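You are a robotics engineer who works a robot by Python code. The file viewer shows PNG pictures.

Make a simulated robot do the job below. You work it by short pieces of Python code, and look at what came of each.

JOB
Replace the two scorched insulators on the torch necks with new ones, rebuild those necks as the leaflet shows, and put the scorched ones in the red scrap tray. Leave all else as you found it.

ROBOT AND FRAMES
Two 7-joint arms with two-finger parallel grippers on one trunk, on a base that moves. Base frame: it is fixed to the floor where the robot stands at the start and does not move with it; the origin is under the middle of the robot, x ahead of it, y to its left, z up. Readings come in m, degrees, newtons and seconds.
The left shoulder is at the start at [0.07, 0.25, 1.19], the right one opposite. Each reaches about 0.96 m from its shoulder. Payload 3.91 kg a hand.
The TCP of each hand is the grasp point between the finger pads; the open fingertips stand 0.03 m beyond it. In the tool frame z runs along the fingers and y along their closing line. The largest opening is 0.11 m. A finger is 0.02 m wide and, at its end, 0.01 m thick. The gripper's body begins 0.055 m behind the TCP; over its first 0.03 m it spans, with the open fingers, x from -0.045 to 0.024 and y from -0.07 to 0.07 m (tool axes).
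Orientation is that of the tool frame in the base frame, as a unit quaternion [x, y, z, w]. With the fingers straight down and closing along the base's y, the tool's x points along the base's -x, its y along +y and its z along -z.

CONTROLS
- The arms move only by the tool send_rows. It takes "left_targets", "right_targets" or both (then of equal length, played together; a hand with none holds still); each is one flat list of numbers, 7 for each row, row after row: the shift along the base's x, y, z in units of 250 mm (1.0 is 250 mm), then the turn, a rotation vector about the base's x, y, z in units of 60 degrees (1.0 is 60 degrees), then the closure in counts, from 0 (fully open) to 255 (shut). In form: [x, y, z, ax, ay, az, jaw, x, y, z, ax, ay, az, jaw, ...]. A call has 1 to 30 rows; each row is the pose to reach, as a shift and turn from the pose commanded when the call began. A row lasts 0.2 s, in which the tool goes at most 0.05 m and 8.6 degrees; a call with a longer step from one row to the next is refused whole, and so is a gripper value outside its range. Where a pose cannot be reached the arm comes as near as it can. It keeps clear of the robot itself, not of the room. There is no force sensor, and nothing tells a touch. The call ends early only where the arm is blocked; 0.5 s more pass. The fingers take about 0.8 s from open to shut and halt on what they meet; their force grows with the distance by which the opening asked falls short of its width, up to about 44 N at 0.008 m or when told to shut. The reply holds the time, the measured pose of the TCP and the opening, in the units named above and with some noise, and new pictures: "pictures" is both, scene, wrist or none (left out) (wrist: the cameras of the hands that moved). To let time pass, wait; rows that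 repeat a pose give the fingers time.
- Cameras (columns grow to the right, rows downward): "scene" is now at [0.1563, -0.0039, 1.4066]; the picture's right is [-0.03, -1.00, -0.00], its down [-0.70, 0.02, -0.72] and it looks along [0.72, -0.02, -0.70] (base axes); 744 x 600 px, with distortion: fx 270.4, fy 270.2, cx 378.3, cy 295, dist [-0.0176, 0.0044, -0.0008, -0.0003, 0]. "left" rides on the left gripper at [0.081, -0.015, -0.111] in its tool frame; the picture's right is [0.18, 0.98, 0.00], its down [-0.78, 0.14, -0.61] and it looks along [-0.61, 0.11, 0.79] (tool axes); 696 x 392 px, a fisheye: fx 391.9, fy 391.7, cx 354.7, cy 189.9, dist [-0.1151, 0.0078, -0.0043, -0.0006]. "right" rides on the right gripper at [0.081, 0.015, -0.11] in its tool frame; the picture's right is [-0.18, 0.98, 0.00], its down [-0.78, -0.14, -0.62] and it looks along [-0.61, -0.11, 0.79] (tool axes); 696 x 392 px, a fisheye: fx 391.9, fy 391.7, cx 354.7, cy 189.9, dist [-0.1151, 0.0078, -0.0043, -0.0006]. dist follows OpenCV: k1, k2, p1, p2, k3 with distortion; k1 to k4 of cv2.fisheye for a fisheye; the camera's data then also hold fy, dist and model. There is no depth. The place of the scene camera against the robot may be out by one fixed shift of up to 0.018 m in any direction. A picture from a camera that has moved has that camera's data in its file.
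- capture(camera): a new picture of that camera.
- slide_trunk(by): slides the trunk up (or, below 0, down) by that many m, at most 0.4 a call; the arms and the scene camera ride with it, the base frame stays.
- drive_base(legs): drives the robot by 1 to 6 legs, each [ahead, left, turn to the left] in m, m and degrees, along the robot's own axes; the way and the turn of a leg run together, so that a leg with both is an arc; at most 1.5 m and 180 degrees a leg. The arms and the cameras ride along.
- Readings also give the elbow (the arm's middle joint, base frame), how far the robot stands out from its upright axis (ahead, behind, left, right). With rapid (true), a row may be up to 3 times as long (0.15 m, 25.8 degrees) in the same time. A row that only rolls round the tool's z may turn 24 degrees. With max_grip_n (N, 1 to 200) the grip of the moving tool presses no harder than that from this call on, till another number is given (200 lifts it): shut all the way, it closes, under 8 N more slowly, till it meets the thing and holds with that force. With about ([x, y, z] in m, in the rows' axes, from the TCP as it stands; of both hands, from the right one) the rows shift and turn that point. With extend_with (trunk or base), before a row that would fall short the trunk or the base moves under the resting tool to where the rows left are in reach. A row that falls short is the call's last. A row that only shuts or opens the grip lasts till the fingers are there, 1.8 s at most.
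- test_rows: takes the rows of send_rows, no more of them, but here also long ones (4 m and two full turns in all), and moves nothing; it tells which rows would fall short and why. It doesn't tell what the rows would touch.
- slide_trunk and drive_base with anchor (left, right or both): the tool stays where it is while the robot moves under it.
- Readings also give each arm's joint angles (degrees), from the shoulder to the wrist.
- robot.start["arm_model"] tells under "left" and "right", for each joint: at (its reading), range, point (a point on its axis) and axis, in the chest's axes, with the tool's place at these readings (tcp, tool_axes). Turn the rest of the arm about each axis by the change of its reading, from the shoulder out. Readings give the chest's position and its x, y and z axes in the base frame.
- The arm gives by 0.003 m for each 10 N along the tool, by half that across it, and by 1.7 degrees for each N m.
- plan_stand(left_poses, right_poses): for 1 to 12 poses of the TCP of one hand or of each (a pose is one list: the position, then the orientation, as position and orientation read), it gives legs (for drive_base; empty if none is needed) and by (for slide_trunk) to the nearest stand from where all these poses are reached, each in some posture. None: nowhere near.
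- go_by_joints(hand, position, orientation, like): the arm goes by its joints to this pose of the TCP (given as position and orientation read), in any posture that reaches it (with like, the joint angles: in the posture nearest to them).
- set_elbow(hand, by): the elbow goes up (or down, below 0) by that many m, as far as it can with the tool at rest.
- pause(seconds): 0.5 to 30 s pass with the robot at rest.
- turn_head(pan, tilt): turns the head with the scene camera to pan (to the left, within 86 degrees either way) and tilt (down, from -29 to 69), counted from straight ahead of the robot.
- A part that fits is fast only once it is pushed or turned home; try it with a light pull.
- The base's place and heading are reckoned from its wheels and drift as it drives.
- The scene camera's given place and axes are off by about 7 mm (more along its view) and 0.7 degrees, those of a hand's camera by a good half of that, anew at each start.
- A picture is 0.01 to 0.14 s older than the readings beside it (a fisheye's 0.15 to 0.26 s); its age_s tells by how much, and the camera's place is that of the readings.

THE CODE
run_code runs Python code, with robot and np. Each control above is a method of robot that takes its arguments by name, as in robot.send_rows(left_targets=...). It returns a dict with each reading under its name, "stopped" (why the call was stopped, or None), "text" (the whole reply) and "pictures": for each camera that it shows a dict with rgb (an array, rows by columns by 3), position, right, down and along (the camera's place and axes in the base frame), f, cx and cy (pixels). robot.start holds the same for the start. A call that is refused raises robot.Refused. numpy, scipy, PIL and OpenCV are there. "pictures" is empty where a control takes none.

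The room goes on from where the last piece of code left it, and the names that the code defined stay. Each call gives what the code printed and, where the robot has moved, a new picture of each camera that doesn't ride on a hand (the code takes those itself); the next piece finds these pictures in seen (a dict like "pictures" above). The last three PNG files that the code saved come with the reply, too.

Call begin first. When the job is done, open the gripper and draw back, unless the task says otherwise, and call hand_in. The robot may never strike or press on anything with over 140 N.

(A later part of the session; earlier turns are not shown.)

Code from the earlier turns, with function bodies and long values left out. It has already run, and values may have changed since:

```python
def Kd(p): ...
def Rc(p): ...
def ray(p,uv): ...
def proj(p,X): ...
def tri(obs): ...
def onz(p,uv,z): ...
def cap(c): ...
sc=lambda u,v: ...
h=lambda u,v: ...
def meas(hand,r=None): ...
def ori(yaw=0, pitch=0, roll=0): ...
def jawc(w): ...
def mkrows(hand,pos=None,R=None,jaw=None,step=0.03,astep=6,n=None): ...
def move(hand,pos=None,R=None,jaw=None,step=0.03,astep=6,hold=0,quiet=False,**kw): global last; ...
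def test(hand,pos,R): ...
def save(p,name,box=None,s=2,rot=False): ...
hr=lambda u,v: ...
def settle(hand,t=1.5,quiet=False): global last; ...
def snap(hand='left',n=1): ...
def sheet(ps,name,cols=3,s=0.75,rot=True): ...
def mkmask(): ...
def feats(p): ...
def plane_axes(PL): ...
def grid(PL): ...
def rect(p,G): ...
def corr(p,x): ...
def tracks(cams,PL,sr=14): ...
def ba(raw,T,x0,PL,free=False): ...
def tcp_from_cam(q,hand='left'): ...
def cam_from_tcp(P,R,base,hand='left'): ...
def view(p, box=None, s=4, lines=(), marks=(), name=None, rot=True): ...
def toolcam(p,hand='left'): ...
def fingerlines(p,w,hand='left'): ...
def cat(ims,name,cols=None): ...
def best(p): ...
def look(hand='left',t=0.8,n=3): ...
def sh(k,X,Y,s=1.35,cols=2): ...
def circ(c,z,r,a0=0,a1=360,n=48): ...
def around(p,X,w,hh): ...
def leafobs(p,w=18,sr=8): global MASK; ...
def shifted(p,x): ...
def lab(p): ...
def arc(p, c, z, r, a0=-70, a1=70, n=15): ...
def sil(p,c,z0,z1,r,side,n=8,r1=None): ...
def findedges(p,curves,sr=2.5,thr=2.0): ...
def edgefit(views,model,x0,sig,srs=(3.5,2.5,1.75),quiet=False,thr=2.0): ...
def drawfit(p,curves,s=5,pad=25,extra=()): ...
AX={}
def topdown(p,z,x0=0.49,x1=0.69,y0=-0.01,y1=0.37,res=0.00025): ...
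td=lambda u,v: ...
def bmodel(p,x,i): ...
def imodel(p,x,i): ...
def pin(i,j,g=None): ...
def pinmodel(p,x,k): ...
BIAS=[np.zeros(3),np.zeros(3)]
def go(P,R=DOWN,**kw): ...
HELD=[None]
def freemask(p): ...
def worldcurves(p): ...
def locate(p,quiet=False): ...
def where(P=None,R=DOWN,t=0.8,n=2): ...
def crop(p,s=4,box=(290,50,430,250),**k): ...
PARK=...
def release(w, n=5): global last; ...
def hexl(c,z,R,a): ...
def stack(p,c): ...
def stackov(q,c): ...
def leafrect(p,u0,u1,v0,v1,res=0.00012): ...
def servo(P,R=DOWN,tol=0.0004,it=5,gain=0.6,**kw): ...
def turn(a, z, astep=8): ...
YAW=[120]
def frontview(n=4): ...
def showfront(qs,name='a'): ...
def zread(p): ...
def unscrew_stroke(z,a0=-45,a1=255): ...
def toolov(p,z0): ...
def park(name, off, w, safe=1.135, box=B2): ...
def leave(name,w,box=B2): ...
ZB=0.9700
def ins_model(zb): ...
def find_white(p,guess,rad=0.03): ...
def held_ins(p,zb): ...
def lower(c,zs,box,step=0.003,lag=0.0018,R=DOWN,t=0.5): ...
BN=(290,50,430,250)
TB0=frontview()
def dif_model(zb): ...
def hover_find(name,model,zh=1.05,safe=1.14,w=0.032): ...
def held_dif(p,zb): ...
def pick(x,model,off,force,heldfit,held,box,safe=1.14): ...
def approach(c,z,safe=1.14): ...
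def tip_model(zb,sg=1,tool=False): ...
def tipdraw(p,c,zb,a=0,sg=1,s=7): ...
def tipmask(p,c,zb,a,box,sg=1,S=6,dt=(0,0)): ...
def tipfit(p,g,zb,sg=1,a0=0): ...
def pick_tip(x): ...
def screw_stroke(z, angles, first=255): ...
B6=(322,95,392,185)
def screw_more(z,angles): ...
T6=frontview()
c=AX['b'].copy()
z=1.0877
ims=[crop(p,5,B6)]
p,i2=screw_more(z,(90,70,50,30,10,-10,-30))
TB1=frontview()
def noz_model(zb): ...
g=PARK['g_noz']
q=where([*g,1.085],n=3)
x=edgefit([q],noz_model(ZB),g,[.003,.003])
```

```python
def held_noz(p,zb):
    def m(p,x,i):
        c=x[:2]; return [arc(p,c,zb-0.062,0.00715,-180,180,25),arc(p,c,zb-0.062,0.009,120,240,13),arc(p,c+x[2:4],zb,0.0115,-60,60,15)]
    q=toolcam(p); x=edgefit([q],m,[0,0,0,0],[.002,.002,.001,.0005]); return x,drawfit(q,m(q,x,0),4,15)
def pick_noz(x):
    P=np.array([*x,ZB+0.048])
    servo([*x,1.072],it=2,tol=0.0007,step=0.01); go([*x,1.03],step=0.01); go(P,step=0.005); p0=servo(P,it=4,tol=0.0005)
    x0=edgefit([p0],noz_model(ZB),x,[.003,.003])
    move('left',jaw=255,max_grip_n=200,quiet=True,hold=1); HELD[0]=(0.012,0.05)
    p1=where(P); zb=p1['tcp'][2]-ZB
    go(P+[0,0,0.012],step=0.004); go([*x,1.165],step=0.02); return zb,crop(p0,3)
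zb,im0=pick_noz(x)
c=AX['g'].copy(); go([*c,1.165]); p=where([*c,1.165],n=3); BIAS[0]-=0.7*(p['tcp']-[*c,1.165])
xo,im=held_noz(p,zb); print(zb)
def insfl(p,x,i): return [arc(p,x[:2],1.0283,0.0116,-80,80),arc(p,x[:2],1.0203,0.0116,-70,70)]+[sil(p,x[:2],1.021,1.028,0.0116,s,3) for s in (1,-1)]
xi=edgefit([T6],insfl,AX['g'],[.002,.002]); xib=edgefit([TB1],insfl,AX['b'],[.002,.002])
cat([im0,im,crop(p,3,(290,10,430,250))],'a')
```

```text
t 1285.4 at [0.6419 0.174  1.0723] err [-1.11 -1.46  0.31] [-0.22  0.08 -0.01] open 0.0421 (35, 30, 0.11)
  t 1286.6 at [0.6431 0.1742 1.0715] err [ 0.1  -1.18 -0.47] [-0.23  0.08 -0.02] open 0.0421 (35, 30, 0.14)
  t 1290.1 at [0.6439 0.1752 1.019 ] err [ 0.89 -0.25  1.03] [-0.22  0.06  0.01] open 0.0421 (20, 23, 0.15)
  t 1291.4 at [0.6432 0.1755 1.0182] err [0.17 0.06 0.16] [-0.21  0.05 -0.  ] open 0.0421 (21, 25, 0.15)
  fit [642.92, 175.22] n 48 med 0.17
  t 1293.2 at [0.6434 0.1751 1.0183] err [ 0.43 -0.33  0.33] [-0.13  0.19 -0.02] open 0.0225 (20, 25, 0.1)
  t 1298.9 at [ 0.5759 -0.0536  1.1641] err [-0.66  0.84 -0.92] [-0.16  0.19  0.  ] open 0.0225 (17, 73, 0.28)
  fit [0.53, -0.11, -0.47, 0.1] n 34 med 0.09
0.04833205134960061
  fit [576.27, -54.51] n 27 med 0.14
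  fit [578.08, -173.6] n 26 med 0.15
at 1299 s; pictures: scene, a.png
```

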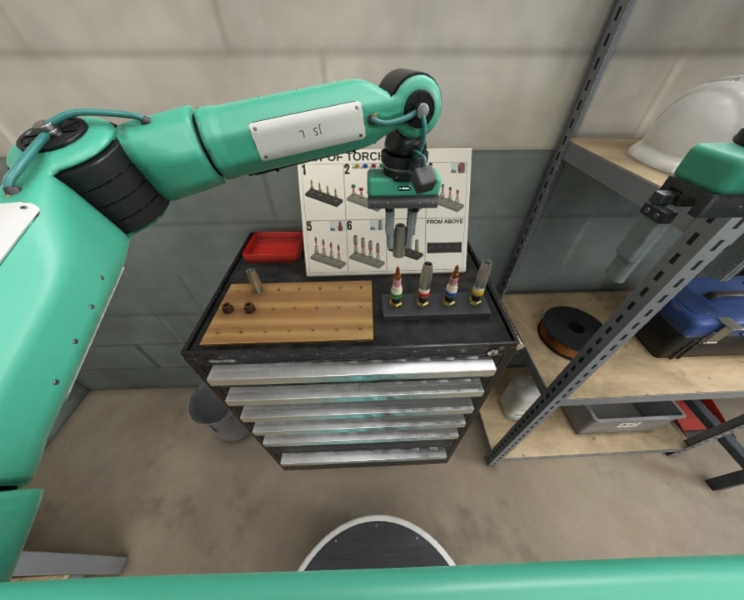

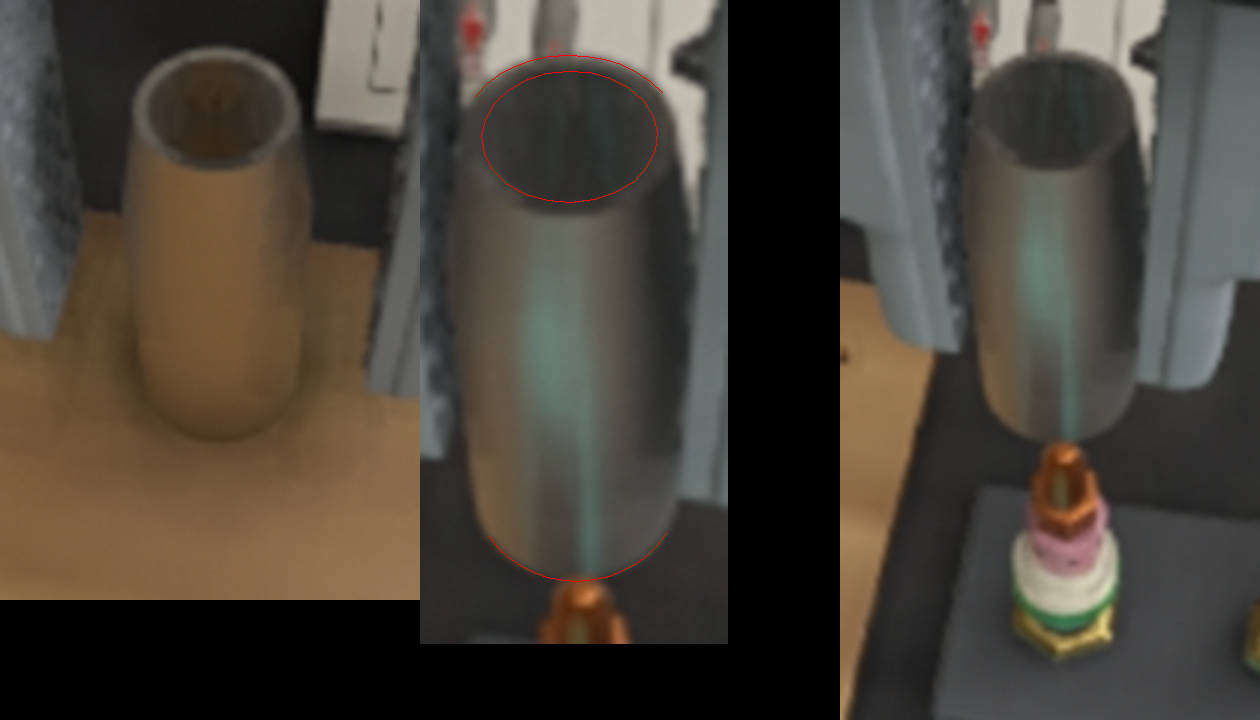

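```python
cc=AX['g']+[0.0001,0.0]
go([*cc,1.14],step=0.008); servo([*cc,1.14],it=3,tol=0.0006); go([*cc,1.11],step=0.006); p0=servo([*cc,1.11],it=4,tol=0.0005)
p,ims=lower(cc,[1.10,1.092],BN,step=0.003,lag=0.002)
p=servo([*cc,1.089],it=4,tol=0.00035,step=0.002); ims.append(crop(p,3))
p,i2=lower(cc,[1.086,1.083],BN,step=0.0015,lag=0.0045)
cat([crop(p0,3)]+ims+i2,'a',3)
```

```text
t 1301.2 at [ 0.5778 -0.0546  1.1405] err [ 1.07 -0.19  0.53] [-0.17  0.22 -0.01] open 0.0225 (13, 75, 0.23)
  t 1302.4 at [ 0.5771 -0.0547  1.1402] err [ 0.39 -0.28  0.25] [-0.17  0.2   0.01] open 0.0225 (13, 77, 0.2)
  t 1304.9 at [ 0.5756 -0.0546  1.1102] err [-1.09 -0.17  0.25] [-0.13 -0.29  0.02] open 0.0225 (4, 75, 0.18)
  t 1306.2 at [ 0.5768 -0.0548  1.1101] err [ 0.08 -0.31  0.1 ] [-0.13 -0.29  0.01] open 0.0225 (4, 73, 0.17)
  t 1307.9 at [ 0.5769 -0.054   1.1002] err [0.16 0.48 0.18] [-0.1  -0.31  0.02] open 0.0225 (2, 72, 0.18)
  t 1309.3 at [ 0.5772 -0.0541  1.0932] err [0.47 0.39 1.22] [-0.06 -0.34  0.01] open 0.0225 (3, 72, 0.17)
  t 1310.8 at [ 0.5772 -0.0541  1.092 ] err [0.5  0.37 2.98] [-0.1  -0.35 -0.  ] open 0.0225 (3, 74, 0.17)
  t 1312.0 at [ 0.5774 -0.0541  1.0916] err [0.7  0.36 2.56] [-0.08 -0.05  0.01] open 0.0225 (3, 71, 0.18)
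  t 1313.2 at [ 0.5772 -0.0542  1.0912] err [0.5  0.21 2.2 ] [ 0.05 -0.08  0.05] open 0.0225 (3, 71, 0.18)
  t 1314.5 at [ 0.5771 -0.0543  1.0908] err [0.36 0.17 1.76] [ 0.09 -0.11  0.08] open 0.0225 (3, 71, 0.17)
  t 1315.6 at [ 0.5768 -0.0543  1.0863] err [0.13 0.19 0.33] [0.12 0.01 0.05] open 0.0225 (2, 71, 0.17)
  t 1316.7 at [ 0.5767 -0.0542  1.0863] err [-0.01  0.24  3.27] [ 0.03 -0.08  0.08] open 0.0225 (2, 70, 0.16)
at 1317 s; pictures: scene, a.png
```

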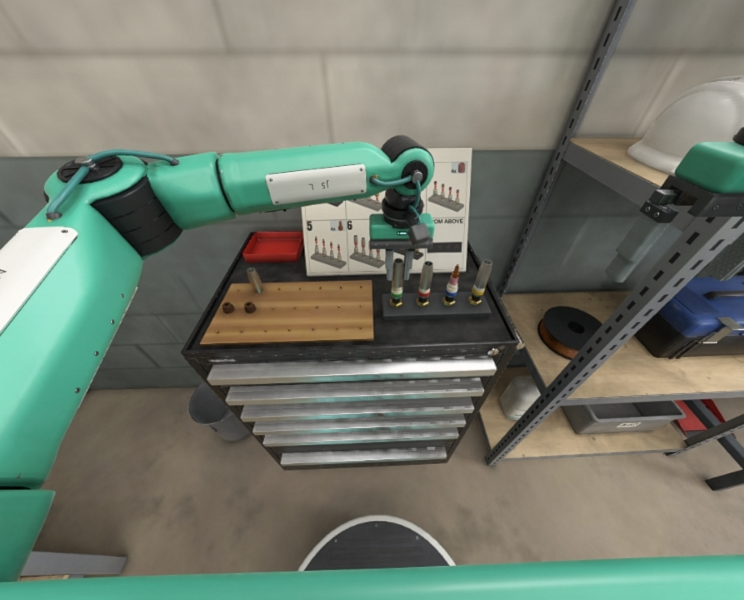

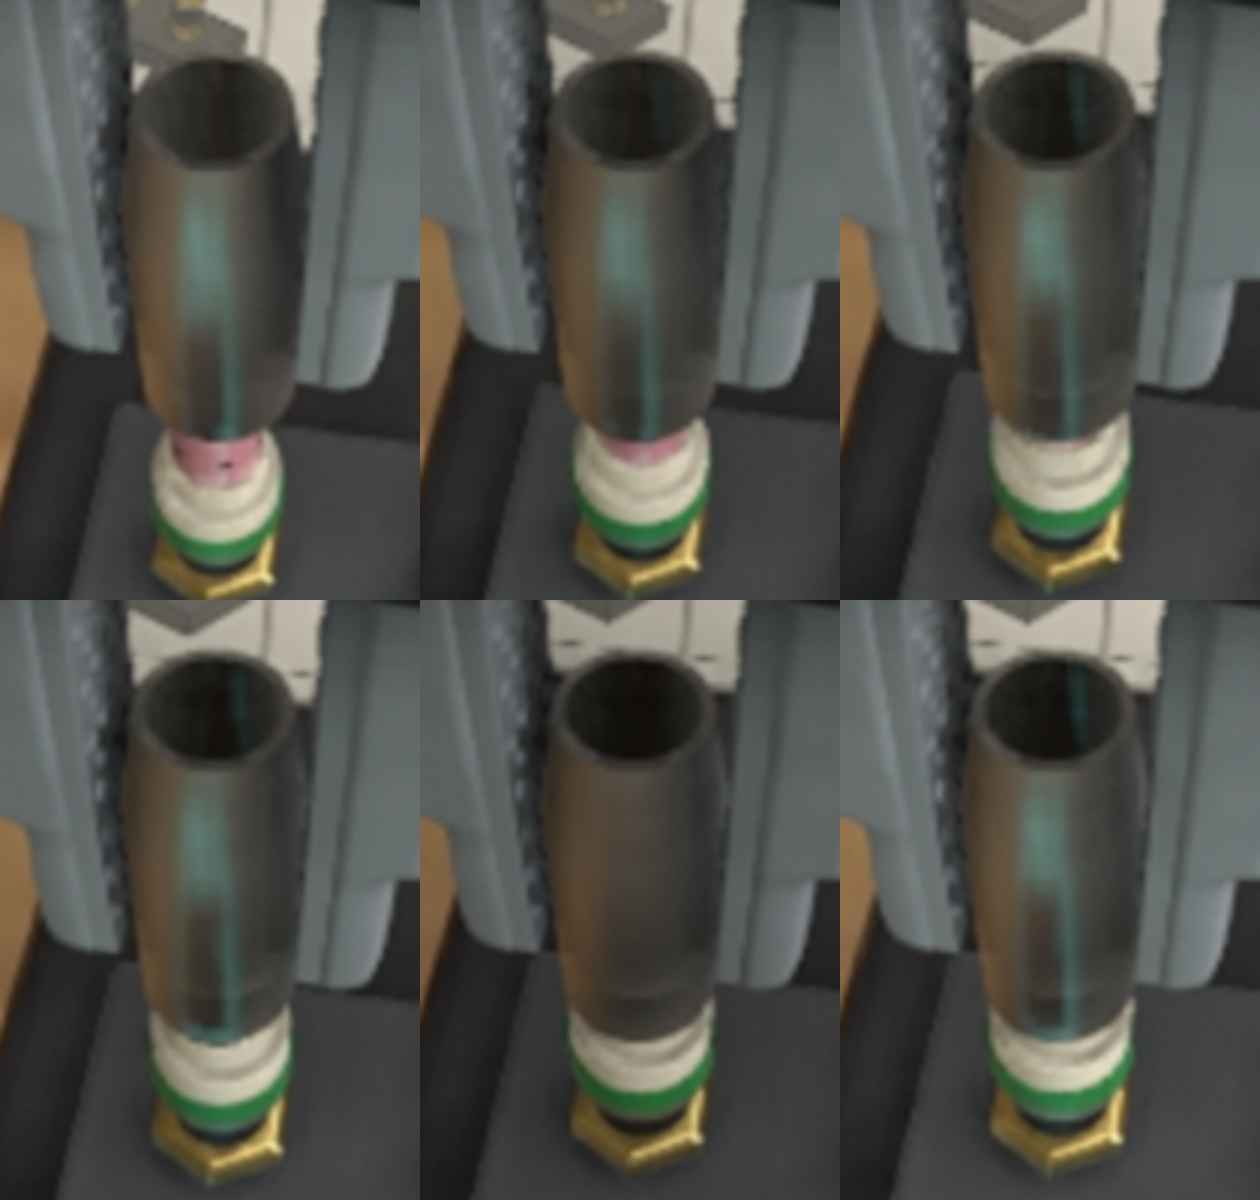

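```python
print('bias',BIAS[0]); dz=-0.0046
CMD_z=1.083+dz; BIAS[0][2]-=dz   # take the lag that the servo added back out of the bias
go([*cc,1.080],step=0.002); p=where([*cc,1.080]); ims=[crop(p,6,(310,60,410,170))]
for a in (12,-12,0):
    go([*cc,1.080],ori(a),astep=4); p=where([*cc,1.080],ori(a)); ims.append(crop(p,6,(310,60,410,170)))
cat(ims,'a',2)
```

```text
bias [-0.00100054 -0.00053976 -0.00442501]
  t 1317.9 at [ 0.5768 -0.0542  1.0863] err [0.05 0.23 6.25] [ 0.03 -0.02  0.08] open 0.0225 (3, 70, 0.14)
  t 1319.7 at [ 0.5758 -0.0543  1.0825] err [-0.95  0.16  2.49] [ 0.02 -0.16 -0.22] open 0.0225 (10, 71, 0.18)
  t 1322.0 at [ 0.5758 -0.0545  1.0804] err [-0.89 -0.02  0.45] [ 0.25 -0.11 -0.04] open 0.0225 (10, 68, 0.14)
  t 1323.7 at [ 0.5755 -0.0543  1.0804] err [-1.19  0.14  0.38] [ 0.05  0.31 -0.41] open 0.0225 (2, 71, 0.16)
at 1324 s; pictures: scene, a.png
```

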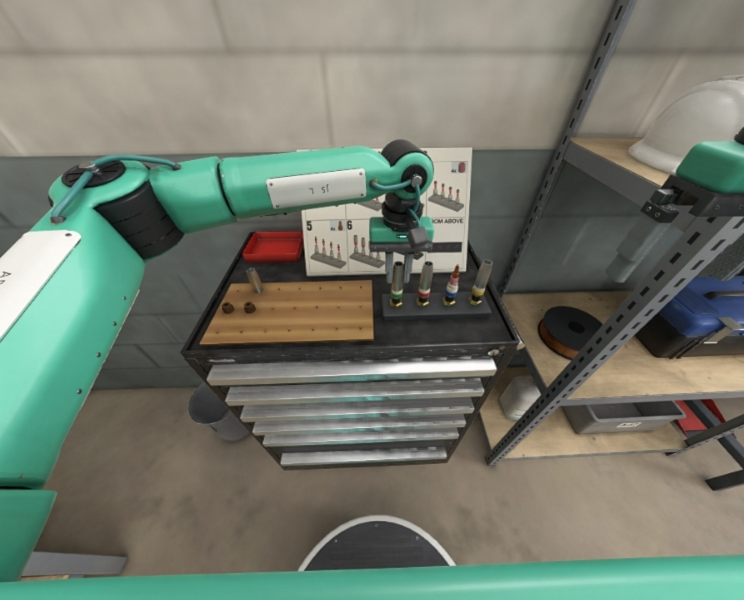

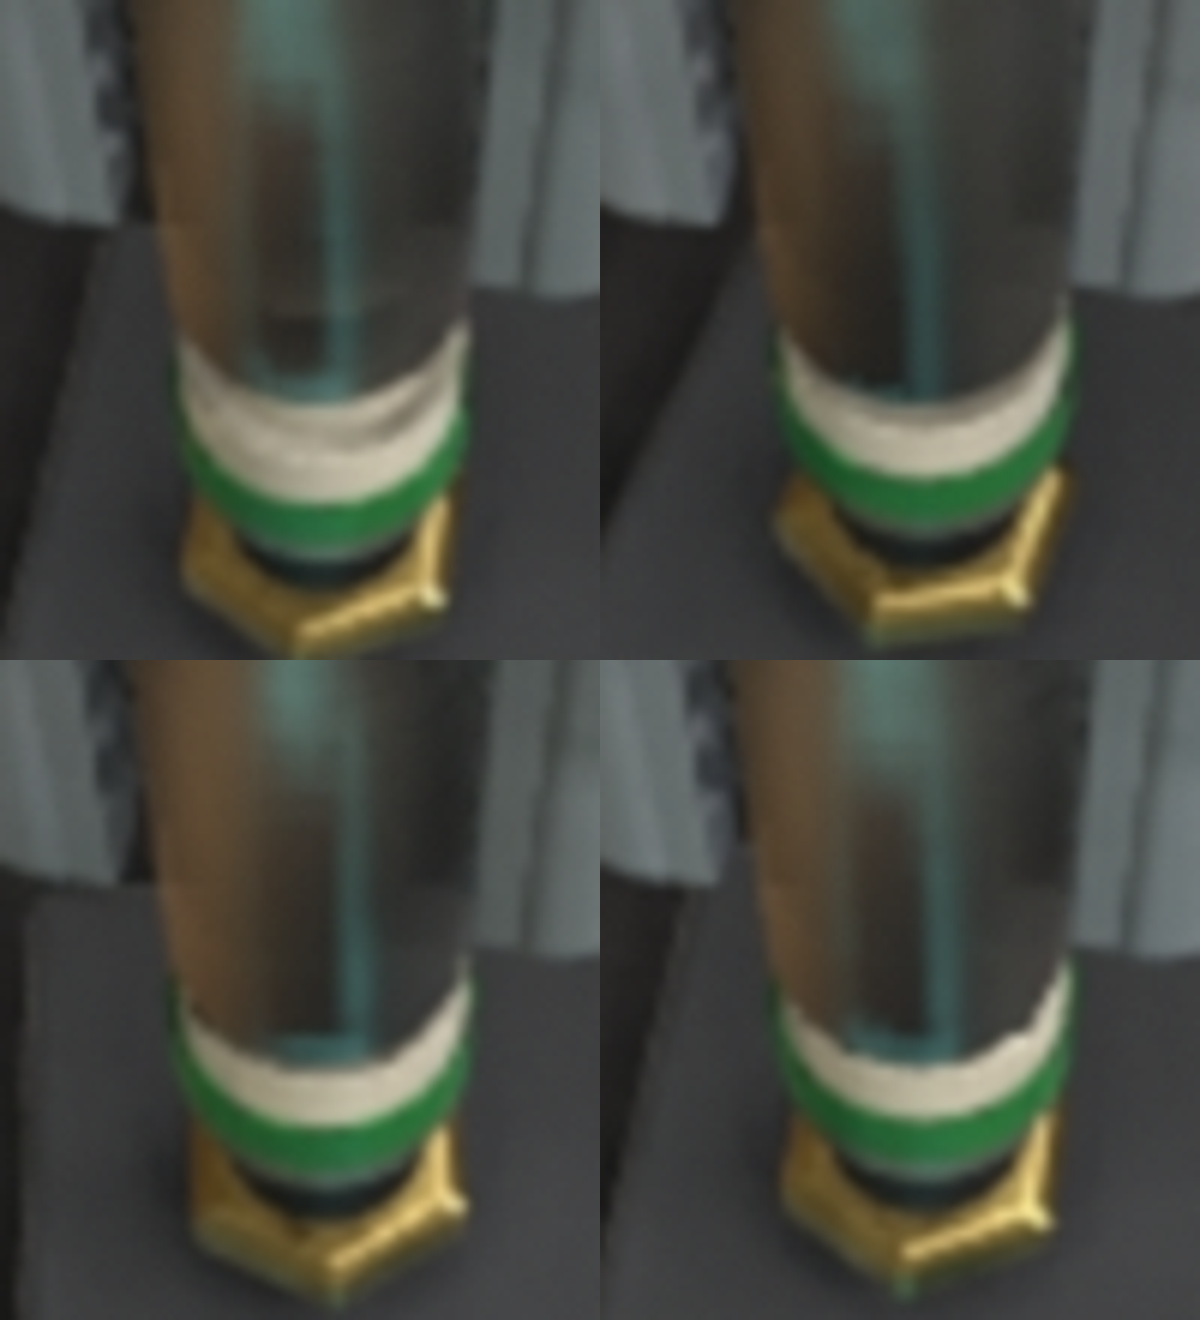

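```python
B7=(310,60,410,170); ims=[]
for z,a in ((1.076,0),(1.073,0),(1.072,10),(1.072,0),(1.070,0)):
    go([*cc,z],ori(a),step=0.0015,astep=4); p=where([*cc,z],ori(a)); ims.append(crop(p,4,(300,60,420,250)))
cat(ims,'a')
```

```text
t 1325.4 at [ 0.5756 -0.0542  1.0793] err [-1.06  0.26  3.35] [-0.07  0.32 -0.23] open 0.0225 (2, 69, 0.16)
  t 1327.0 at [ 0.5757 -0.0542  1.0773] err [-1.03  0.21  4.34] [-0.07  0.13 -0.21] open 0.0225 (2, 70, 0.16)
  t 1328.8 at [ 0.5753 -0.0543  1.0773] err [-1.42  0.17  5.33] [-0.07  0.1  -0.45] open 0.0225 (6, 64, 0.19)
  t 1330.5 at [ 0.5764 -0.0541  1.0773] err [-0.35  0.33  5.34] [-0.09 -0.06  0.36] open 0.0225 (3, 68, 0.16)
  t 1331.7 at [ 0.5763 -0.0541  1.0773] err [-0.39  0.34  7.29] [-0.11 -0.11  0.22] open 0.0225 (3, 70, 0.2)
at 1332 s; pictures: scene
```

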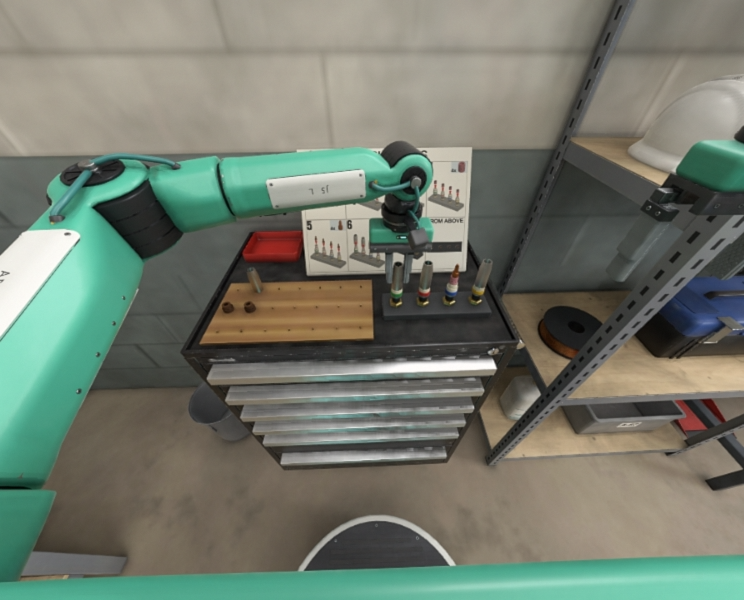

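```python
go([*cc,1.0790],step=0.002); p=where([*cc,1.0790])
go([*cc,1.071],step=0.002); p=where([*cc,1.071]); i1=crop(p,4,(300,60,420,250))
go([*cc,1.0768],step=0.002); settle('left',0.5,True); release(0.04,4); p=where([*cc,1.0768]); i2=crop(p,4,(300,60,420,250))
go([*cc,1.135],step=0.012); GT=where([*cc,1.135],n=3)
g=PARK['b_noz']; go([*cc,1.15]); go([*g,1.15],jaw=jawc(0.042)); go([*g,1.085],step=0.02); q=where([*g,1.085],n=3)
x=edgefit([q],noz_model(ZB),g,[.003,.003],srs=(5,3.5,2.5,1.75)); cat([i1,i2,drawfit(q,noz_model(ZB)(q,x,0),6,20)],'a'); save(GT,'b',rot=True)
```

```text
t 1333.8 at [ 0.5765 -0.0541  1.0773] err [-0.23  0.32 -1.71] [-0.01  0.05  0.14] open 0.0225 (3, 70, 0.14)
  t 1335.6 at [ 0.5763 -0.0542  1.0773] err [-0.45  0.24  6.31] [-0.01 -0.13  0.16] open 0.0225 (1, 72, 0.16)
  t 1339.1 at [ 0.5756 -0.0549  1.0766] err [-1.06 -0.45 -0.21] [-0.14  0.21  0.15] open 0.0399 (3, 70, 0.19)
  t 1341.3 at [ 0.5759 -0.0554  1.135 ] err [-0.83 -0.99 -0.05] [-0.18  0.27  0.11] open 0.0399 (17, 74, 0.21)
  t 1347.2 at [0.641  0.2735 1.0859] err [-0.76 -2.17  0.91] [0.04 0.29 0.02] open 0.0417 (42, 26, 0.23)
  fit [642.9, 276.04] n 46 med 0.2
at 1347 s; pictures: scene, a.png, b.png
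```

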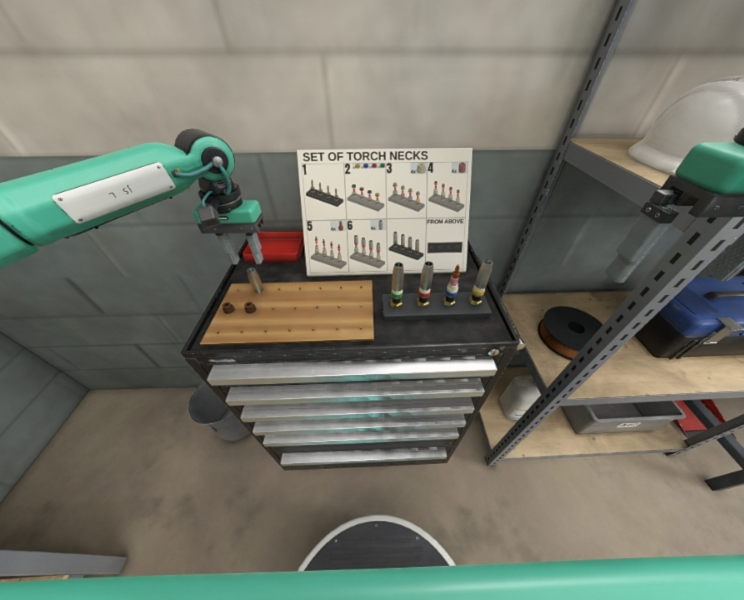

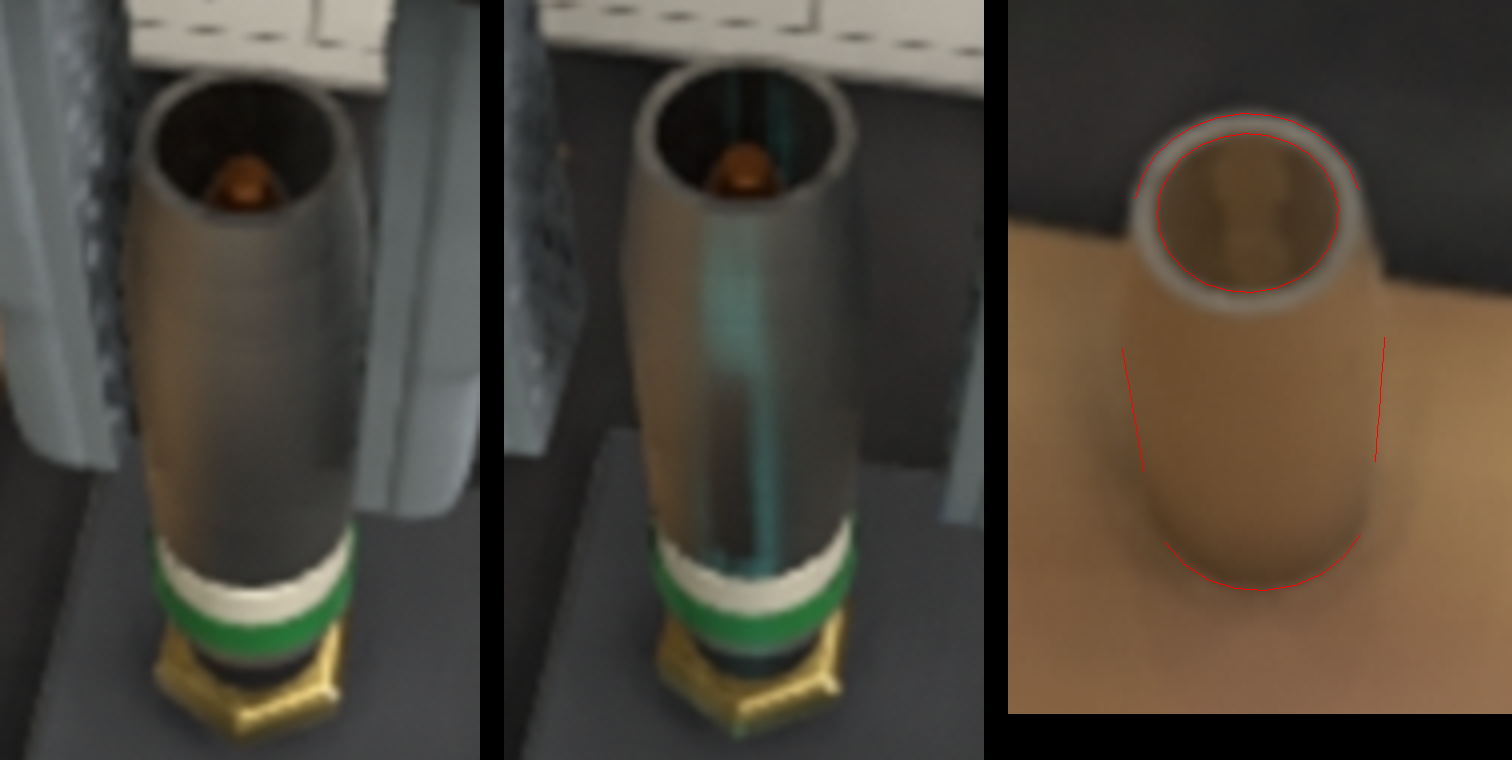

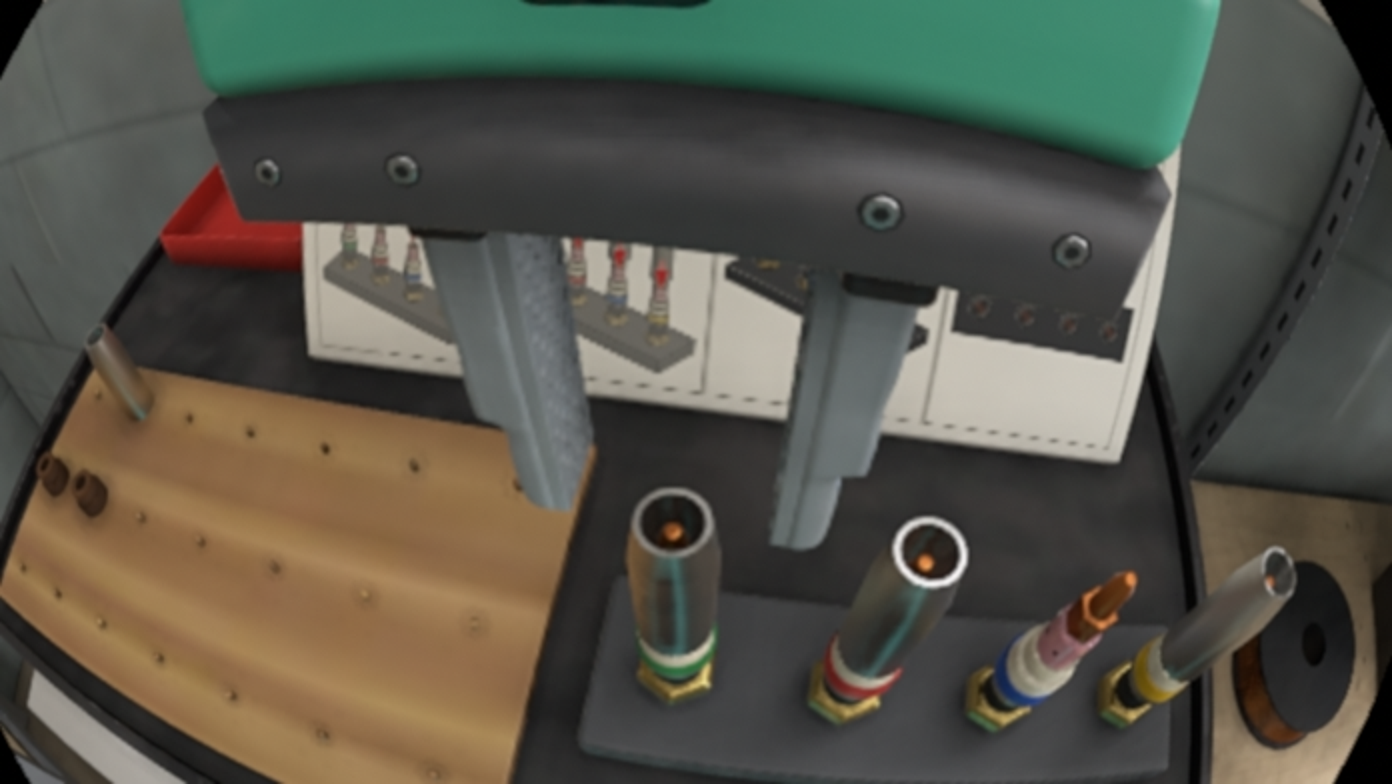

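```python
BIAS[0]-=0.6*(q['tcp']-[*g,1.085])
zb,im0=pick_noz(x)
c=AX['b'].copy(); go([*c,1.165]); p=where([*c,1.165],n=3); BIAS[0]-=0.7*(p['tcp']-[*c,1.165])
xo,im=held_noz(p,zb); print(zb); i3=crop(p,3,(290,10,430,250))
assert np.abs(xo[:2]).max()<0.0012
cc=AX['b']+[xo[0]+xo[2]*0.7-0.0001,0.0]
go([*cc,1.14],step=0.008); servo([*cc,1.14],it=3,tol=0.0006); go([*cc,1.11],step=0.006); p0=servo([*cc,1.11],it=3,tol=0.0005)
p=servo([*cc,1.098],it=4,tol=0.0004,step=0.003)
cat([im0,im,i3,crop(p,3)],'a')
```

```text
t 1348.7 at [0.6426 0.2754 1.0717] err [-0.34 -0.64 -0.25] [0.06 0.3  0.01] open 0.0417 (35, 22, 0.28)
  t 1352.1 at [0.6422 0.2756 1.0181] err [-0.66 -0.42  0.11] [0.11 0.32 0.03] open 0.0417 (20, 17, 0.14)
  t 1353.2 at [0.6422 0.2761 1.0182] err [-0.74  0.05  0.18] [ 0.08 -0.14 -0.03] open 0.0417 (20, 17, 0.11)
  t 1354.3 at [0.6423 0.2759 1.0182] err [-0.57 -0.11  0.22] [ 0.09 -0.13 -0.04] open 0.0417 (20, 17, 0.12)
  t 1356.2 at [0.6436 0.2753 1.0174] err [ 0.7  -0.71 -0.61] [ 0.06 -0.14 -0.06] open 0.0417 (20, 17, 0.15)
  fit [642.99, 276.03] n 45 med 0.15
  t 1357.8 at [0.6437 0.2753 1.0174] err [ 0.84 -0.75 -0.62] [ 0.09 -0.04 -0.06] open 0.0227 (20, 18, 0.19)
  t 1365.3 at [ 0.5799 -0.1722  1.1636] err [ 1.57  1.58 -1.44] [-0.2   0.17 -0.01] open 0.0227 (43, 80, 0.2)
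  fit [0.88, -0.42, -0.28, 0.28] n 33 med 0.11
0.0473807081765274
  t 1368.3 at [ 0.5797 -0.1732  1.14  ] err [0.82 0.62 0.02] [-0.11  0.19  0.03] open 0.0227 (38, 79, 0.18)
  t 1369.7 at [ 0.5789 -0.1735  1.1409] err [0.05 0.33 0.93] [-0.12  0.19  0.02] open 0.0227 (39, 80, 0.2)
  t 1371.2 at [ 0.5789 -0.1739  1.1401] err [-0.02 -0.08  0.14] [-0.12  0.19  0.03] open 0.0227 (38, 78, 0.18)
  t 1373.6 at [ 0.5788 -0.1745  1.1098] err [-0.08 -0.72 -0.21] [-0.11  0.15  0.03] open 0.0227 (25, 81, 0.19)
  t 1374.9 at [ 0.5782 -0.1738  1.1097] err [-0.73  0.01 -0.34] [-0.11  0.2   0.04] open 0.0227 (24, 79, 0.22)
  t 1376.4 at [ 0.5786 -0.1741  1.11  ] err [-0.26 -0.3   0.03] [-0.12  0.15  0.02] open 0.0227 (25, 78, 0.21)
  t 1378.2 at [ 0.5793 -0.1737  1.0988] err [0.38 0.11 0.84] [-0.02  0.17  0.04] open 0.0227 (20, 77, 0.18)
  t 1379.4 at [ 0.5786 -0.1736  1.0984] err [-0.34  0.25  0.41] [-0.08  0.    0.  ] open 0.0227 (19, 78, 0.24)
at 1379 s; pictures: scene, a.png
```

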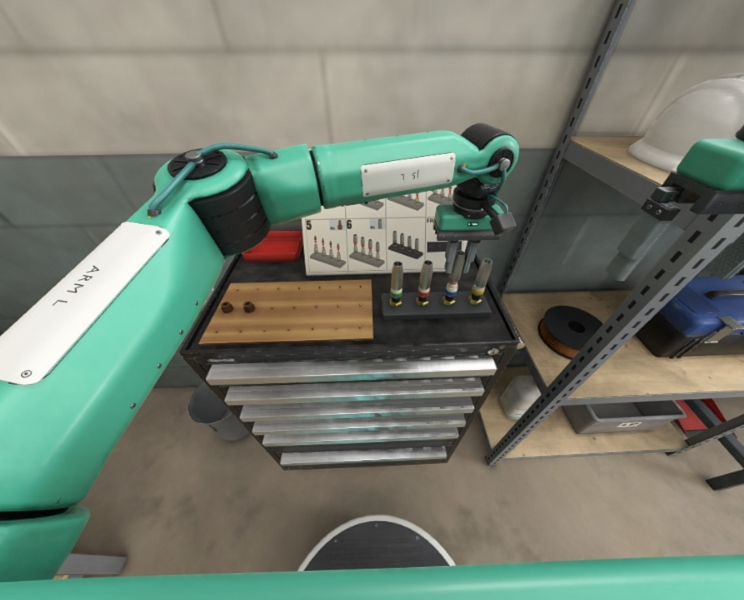

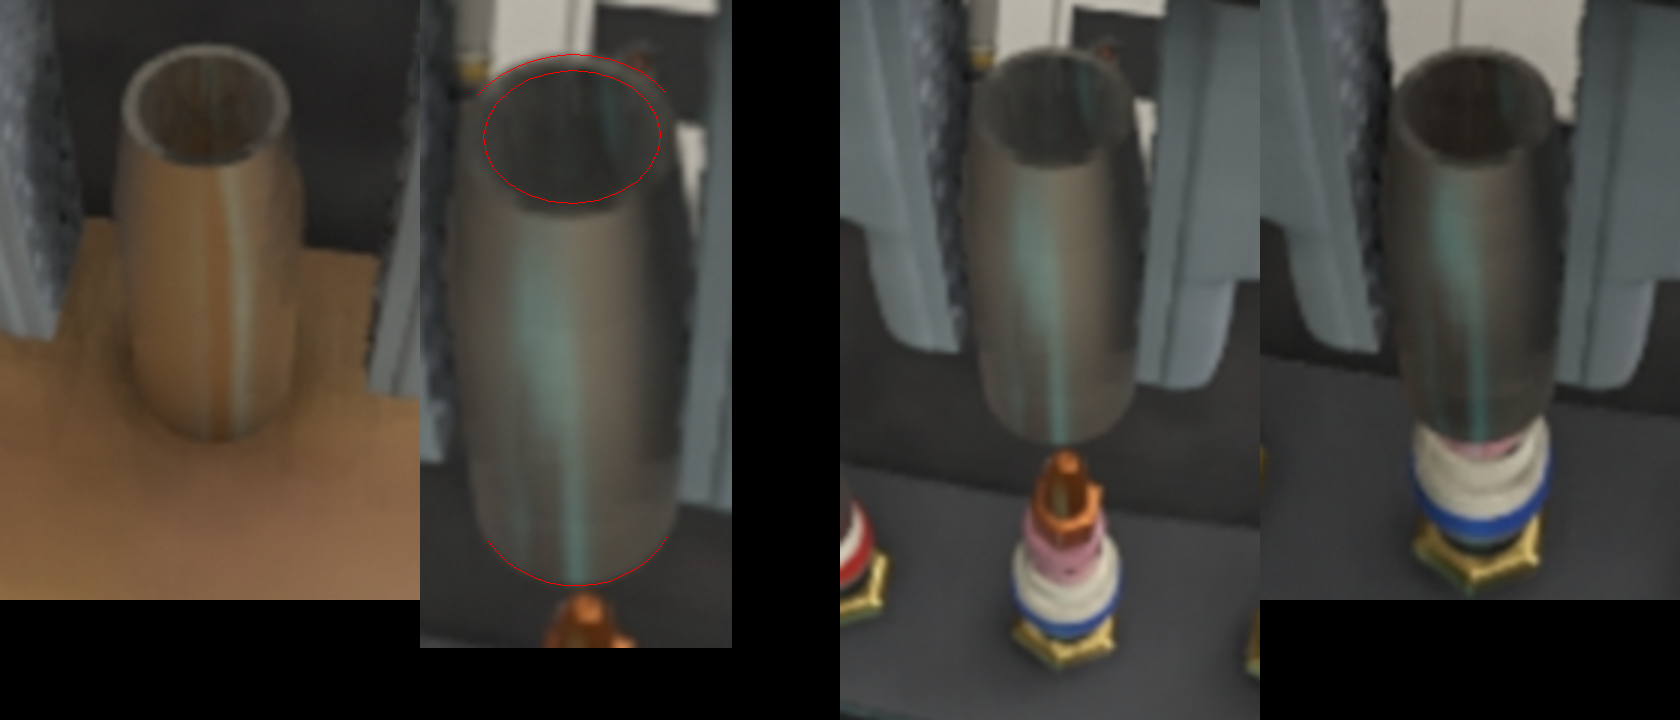

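```python
ims=[]; sgn=1
for z in (1.092,1.088,1.085,1.082,1.079,1.076,1.073,1.071):
    go([*cc,z],ori(10*sgn),step=0.0015,astep=4); p=where([*cc,z],ori(10*sgn)); ims.append(crop(p,3,(300,60,420,250))); sgn=-sgn
    if p['tcp'][2]-z>0.0075: print('resistance'); break
cat(ims,'a',4)
```

```text
t 1381.2 at [ 0.5785 -0.1737  1.0922] err [-0.41  0.09  0.22] [ 0.16 -0.04 -0.22] open 0.0227 (0, 82, 0.24)
  t 1383.3 at [ 0.5784 -0.1737  1.0894] err [-0.52  0.14  1.43] [-0.05 -0.25  0.15] open 0.0227 (45, 65, 0.21)
  t 1385.4 at [ 0.5785 -0.1738  1.0871] err [-0.36  0.05  2.1 ] [ 0.35 -0.02 -0.52] open 0.0227 (0, 76, 0.23)
  t 1387.6 at [ 0.5784 -0.1738  1.0836] err [-0.46 -0.05  1.57] [ 0.2 -0.1  0.1] open 0.0227 (43, 67, 0.22)
  t 1389.6 at [ 0.5781 -0.1735  1.0807] err [-0.78  0.26  1.74] [ 0.02 -0.23 -0.24] open 0.0227 (0, 74, 0.19)
  t 1391.8 at [ 0.5783 -0.174   1.0782] err [-0.59 -0.15  2.22] [0.34 0.02 0.17] open 0.0227 (37, 64, 0.22)
  t 1393.8 at [ 0.5777 -0.1735  1.0763] err [-1.16  0.31  3.3 ] [ 0.04 -0.16 -0.43] open 0.0227 (0, 69, 0.22)
  t 1395.9 at [ 0.5779 -0.1737  1.076 ] err [-0.94  0.06  5.01] [-0.02 -0.08  0.3 ] open 0.0227 (35, 65, 0.19)
at 1396 s; pictures: scene, a.png
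```

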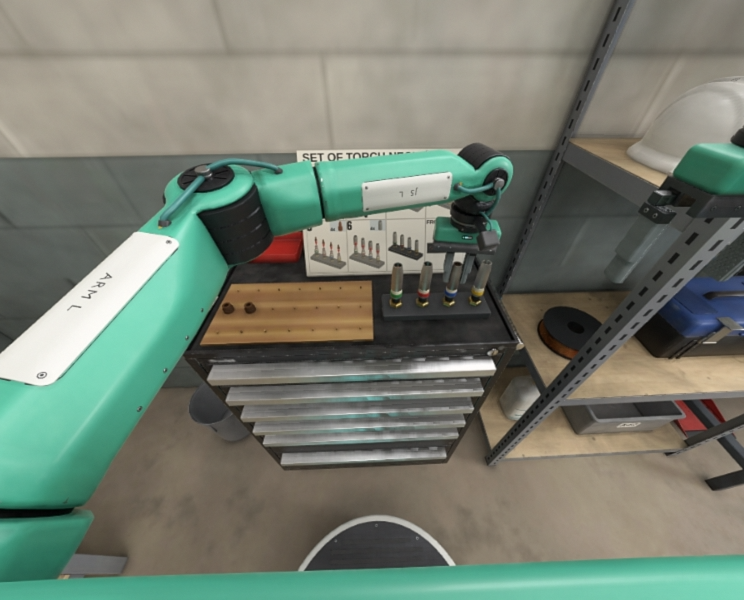

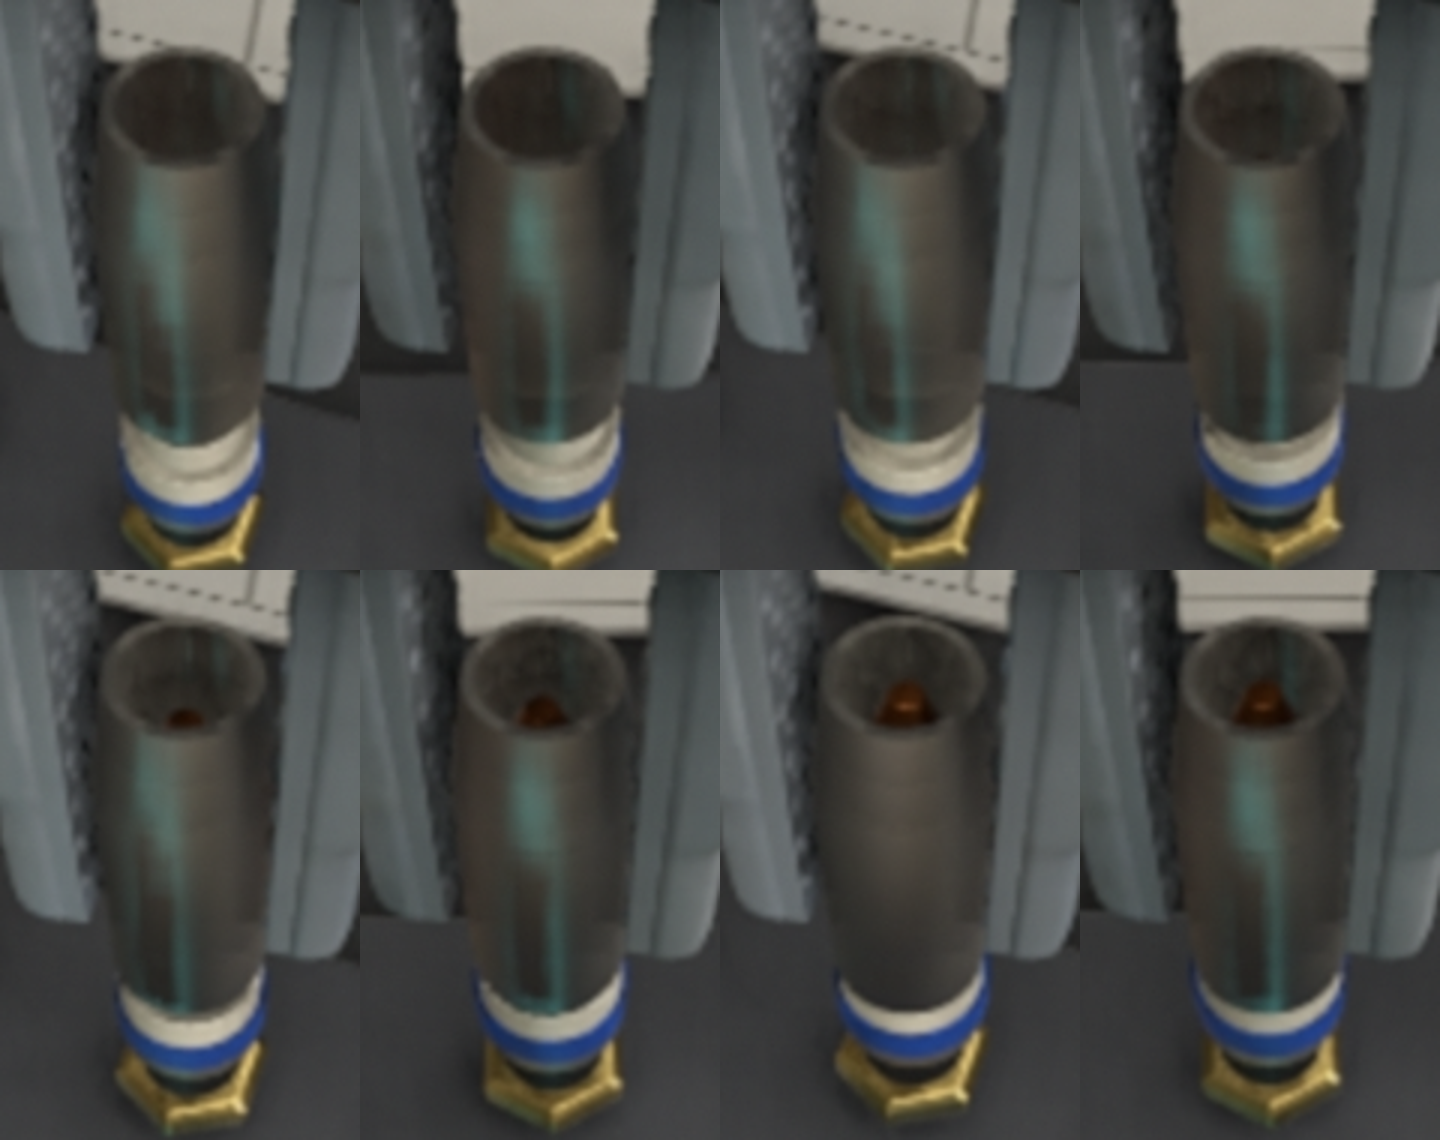

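```python
go([*cc,1.0695],step=0.0015,astep=4); p=where([*cc,1.0695])
go([*cc,1.0778],step=0.002); p=where([*cc,1.0778])
go([*cc,1.070],step=0.002); p=where([*cc,1.070])
go([*cc,1.0757],step=0.002); settle('left',0.5,True); release(0.04,4); p=where([*cc,1.0757]); i2=crop(p,4,(300,60,420,250))
go([*cc,1.15],step=0.012); go([0.62,0.22,1.15],jaw=jawc(0.09))
go([0.70,0.25,1.12],ori(0,10)); Y1=where(n=2); go([0.72,0.30,1.13],ori(-10,0)); Y2=where(n=2)
go([0.64,0.29,1.08],ori(0,20)); Y3=where(n=2)
sheet([Y1,Y2,Y3],'a',2,1.35); i2.save('b.png')
```

```text
t 1397.7 at [ 0.5787 -0.1735  1.0762] err [-0.22  0.25  6.68] [-0.09 -0.13 -0.21] open 0.0227 (20, 71, 0.19)
  t 1399.7 at [ 0.5787 -0.1736  1.0763] err [-0.22  0.21 -1.49] [-0.01  0.   -0.1 ] open 0.0227 (19, 70, 0.2)
  t 1401.6 at [ 0.5786 -0.1735  1.0763] err [-0.31  0.28  6.27] [-0.08 -0.12 -0.01] open 0.0227 (20, 70, 0.2)
  t 1405.3 at [ 0.5791 -0.1741  1.0747] err [ 0.17 -0.25 -0.95] [ 0.27 -0.04  0.03] open 0.0399 (19, 73, 0.19)
at 1417 s; pictures: scene, a.png, b.png
```

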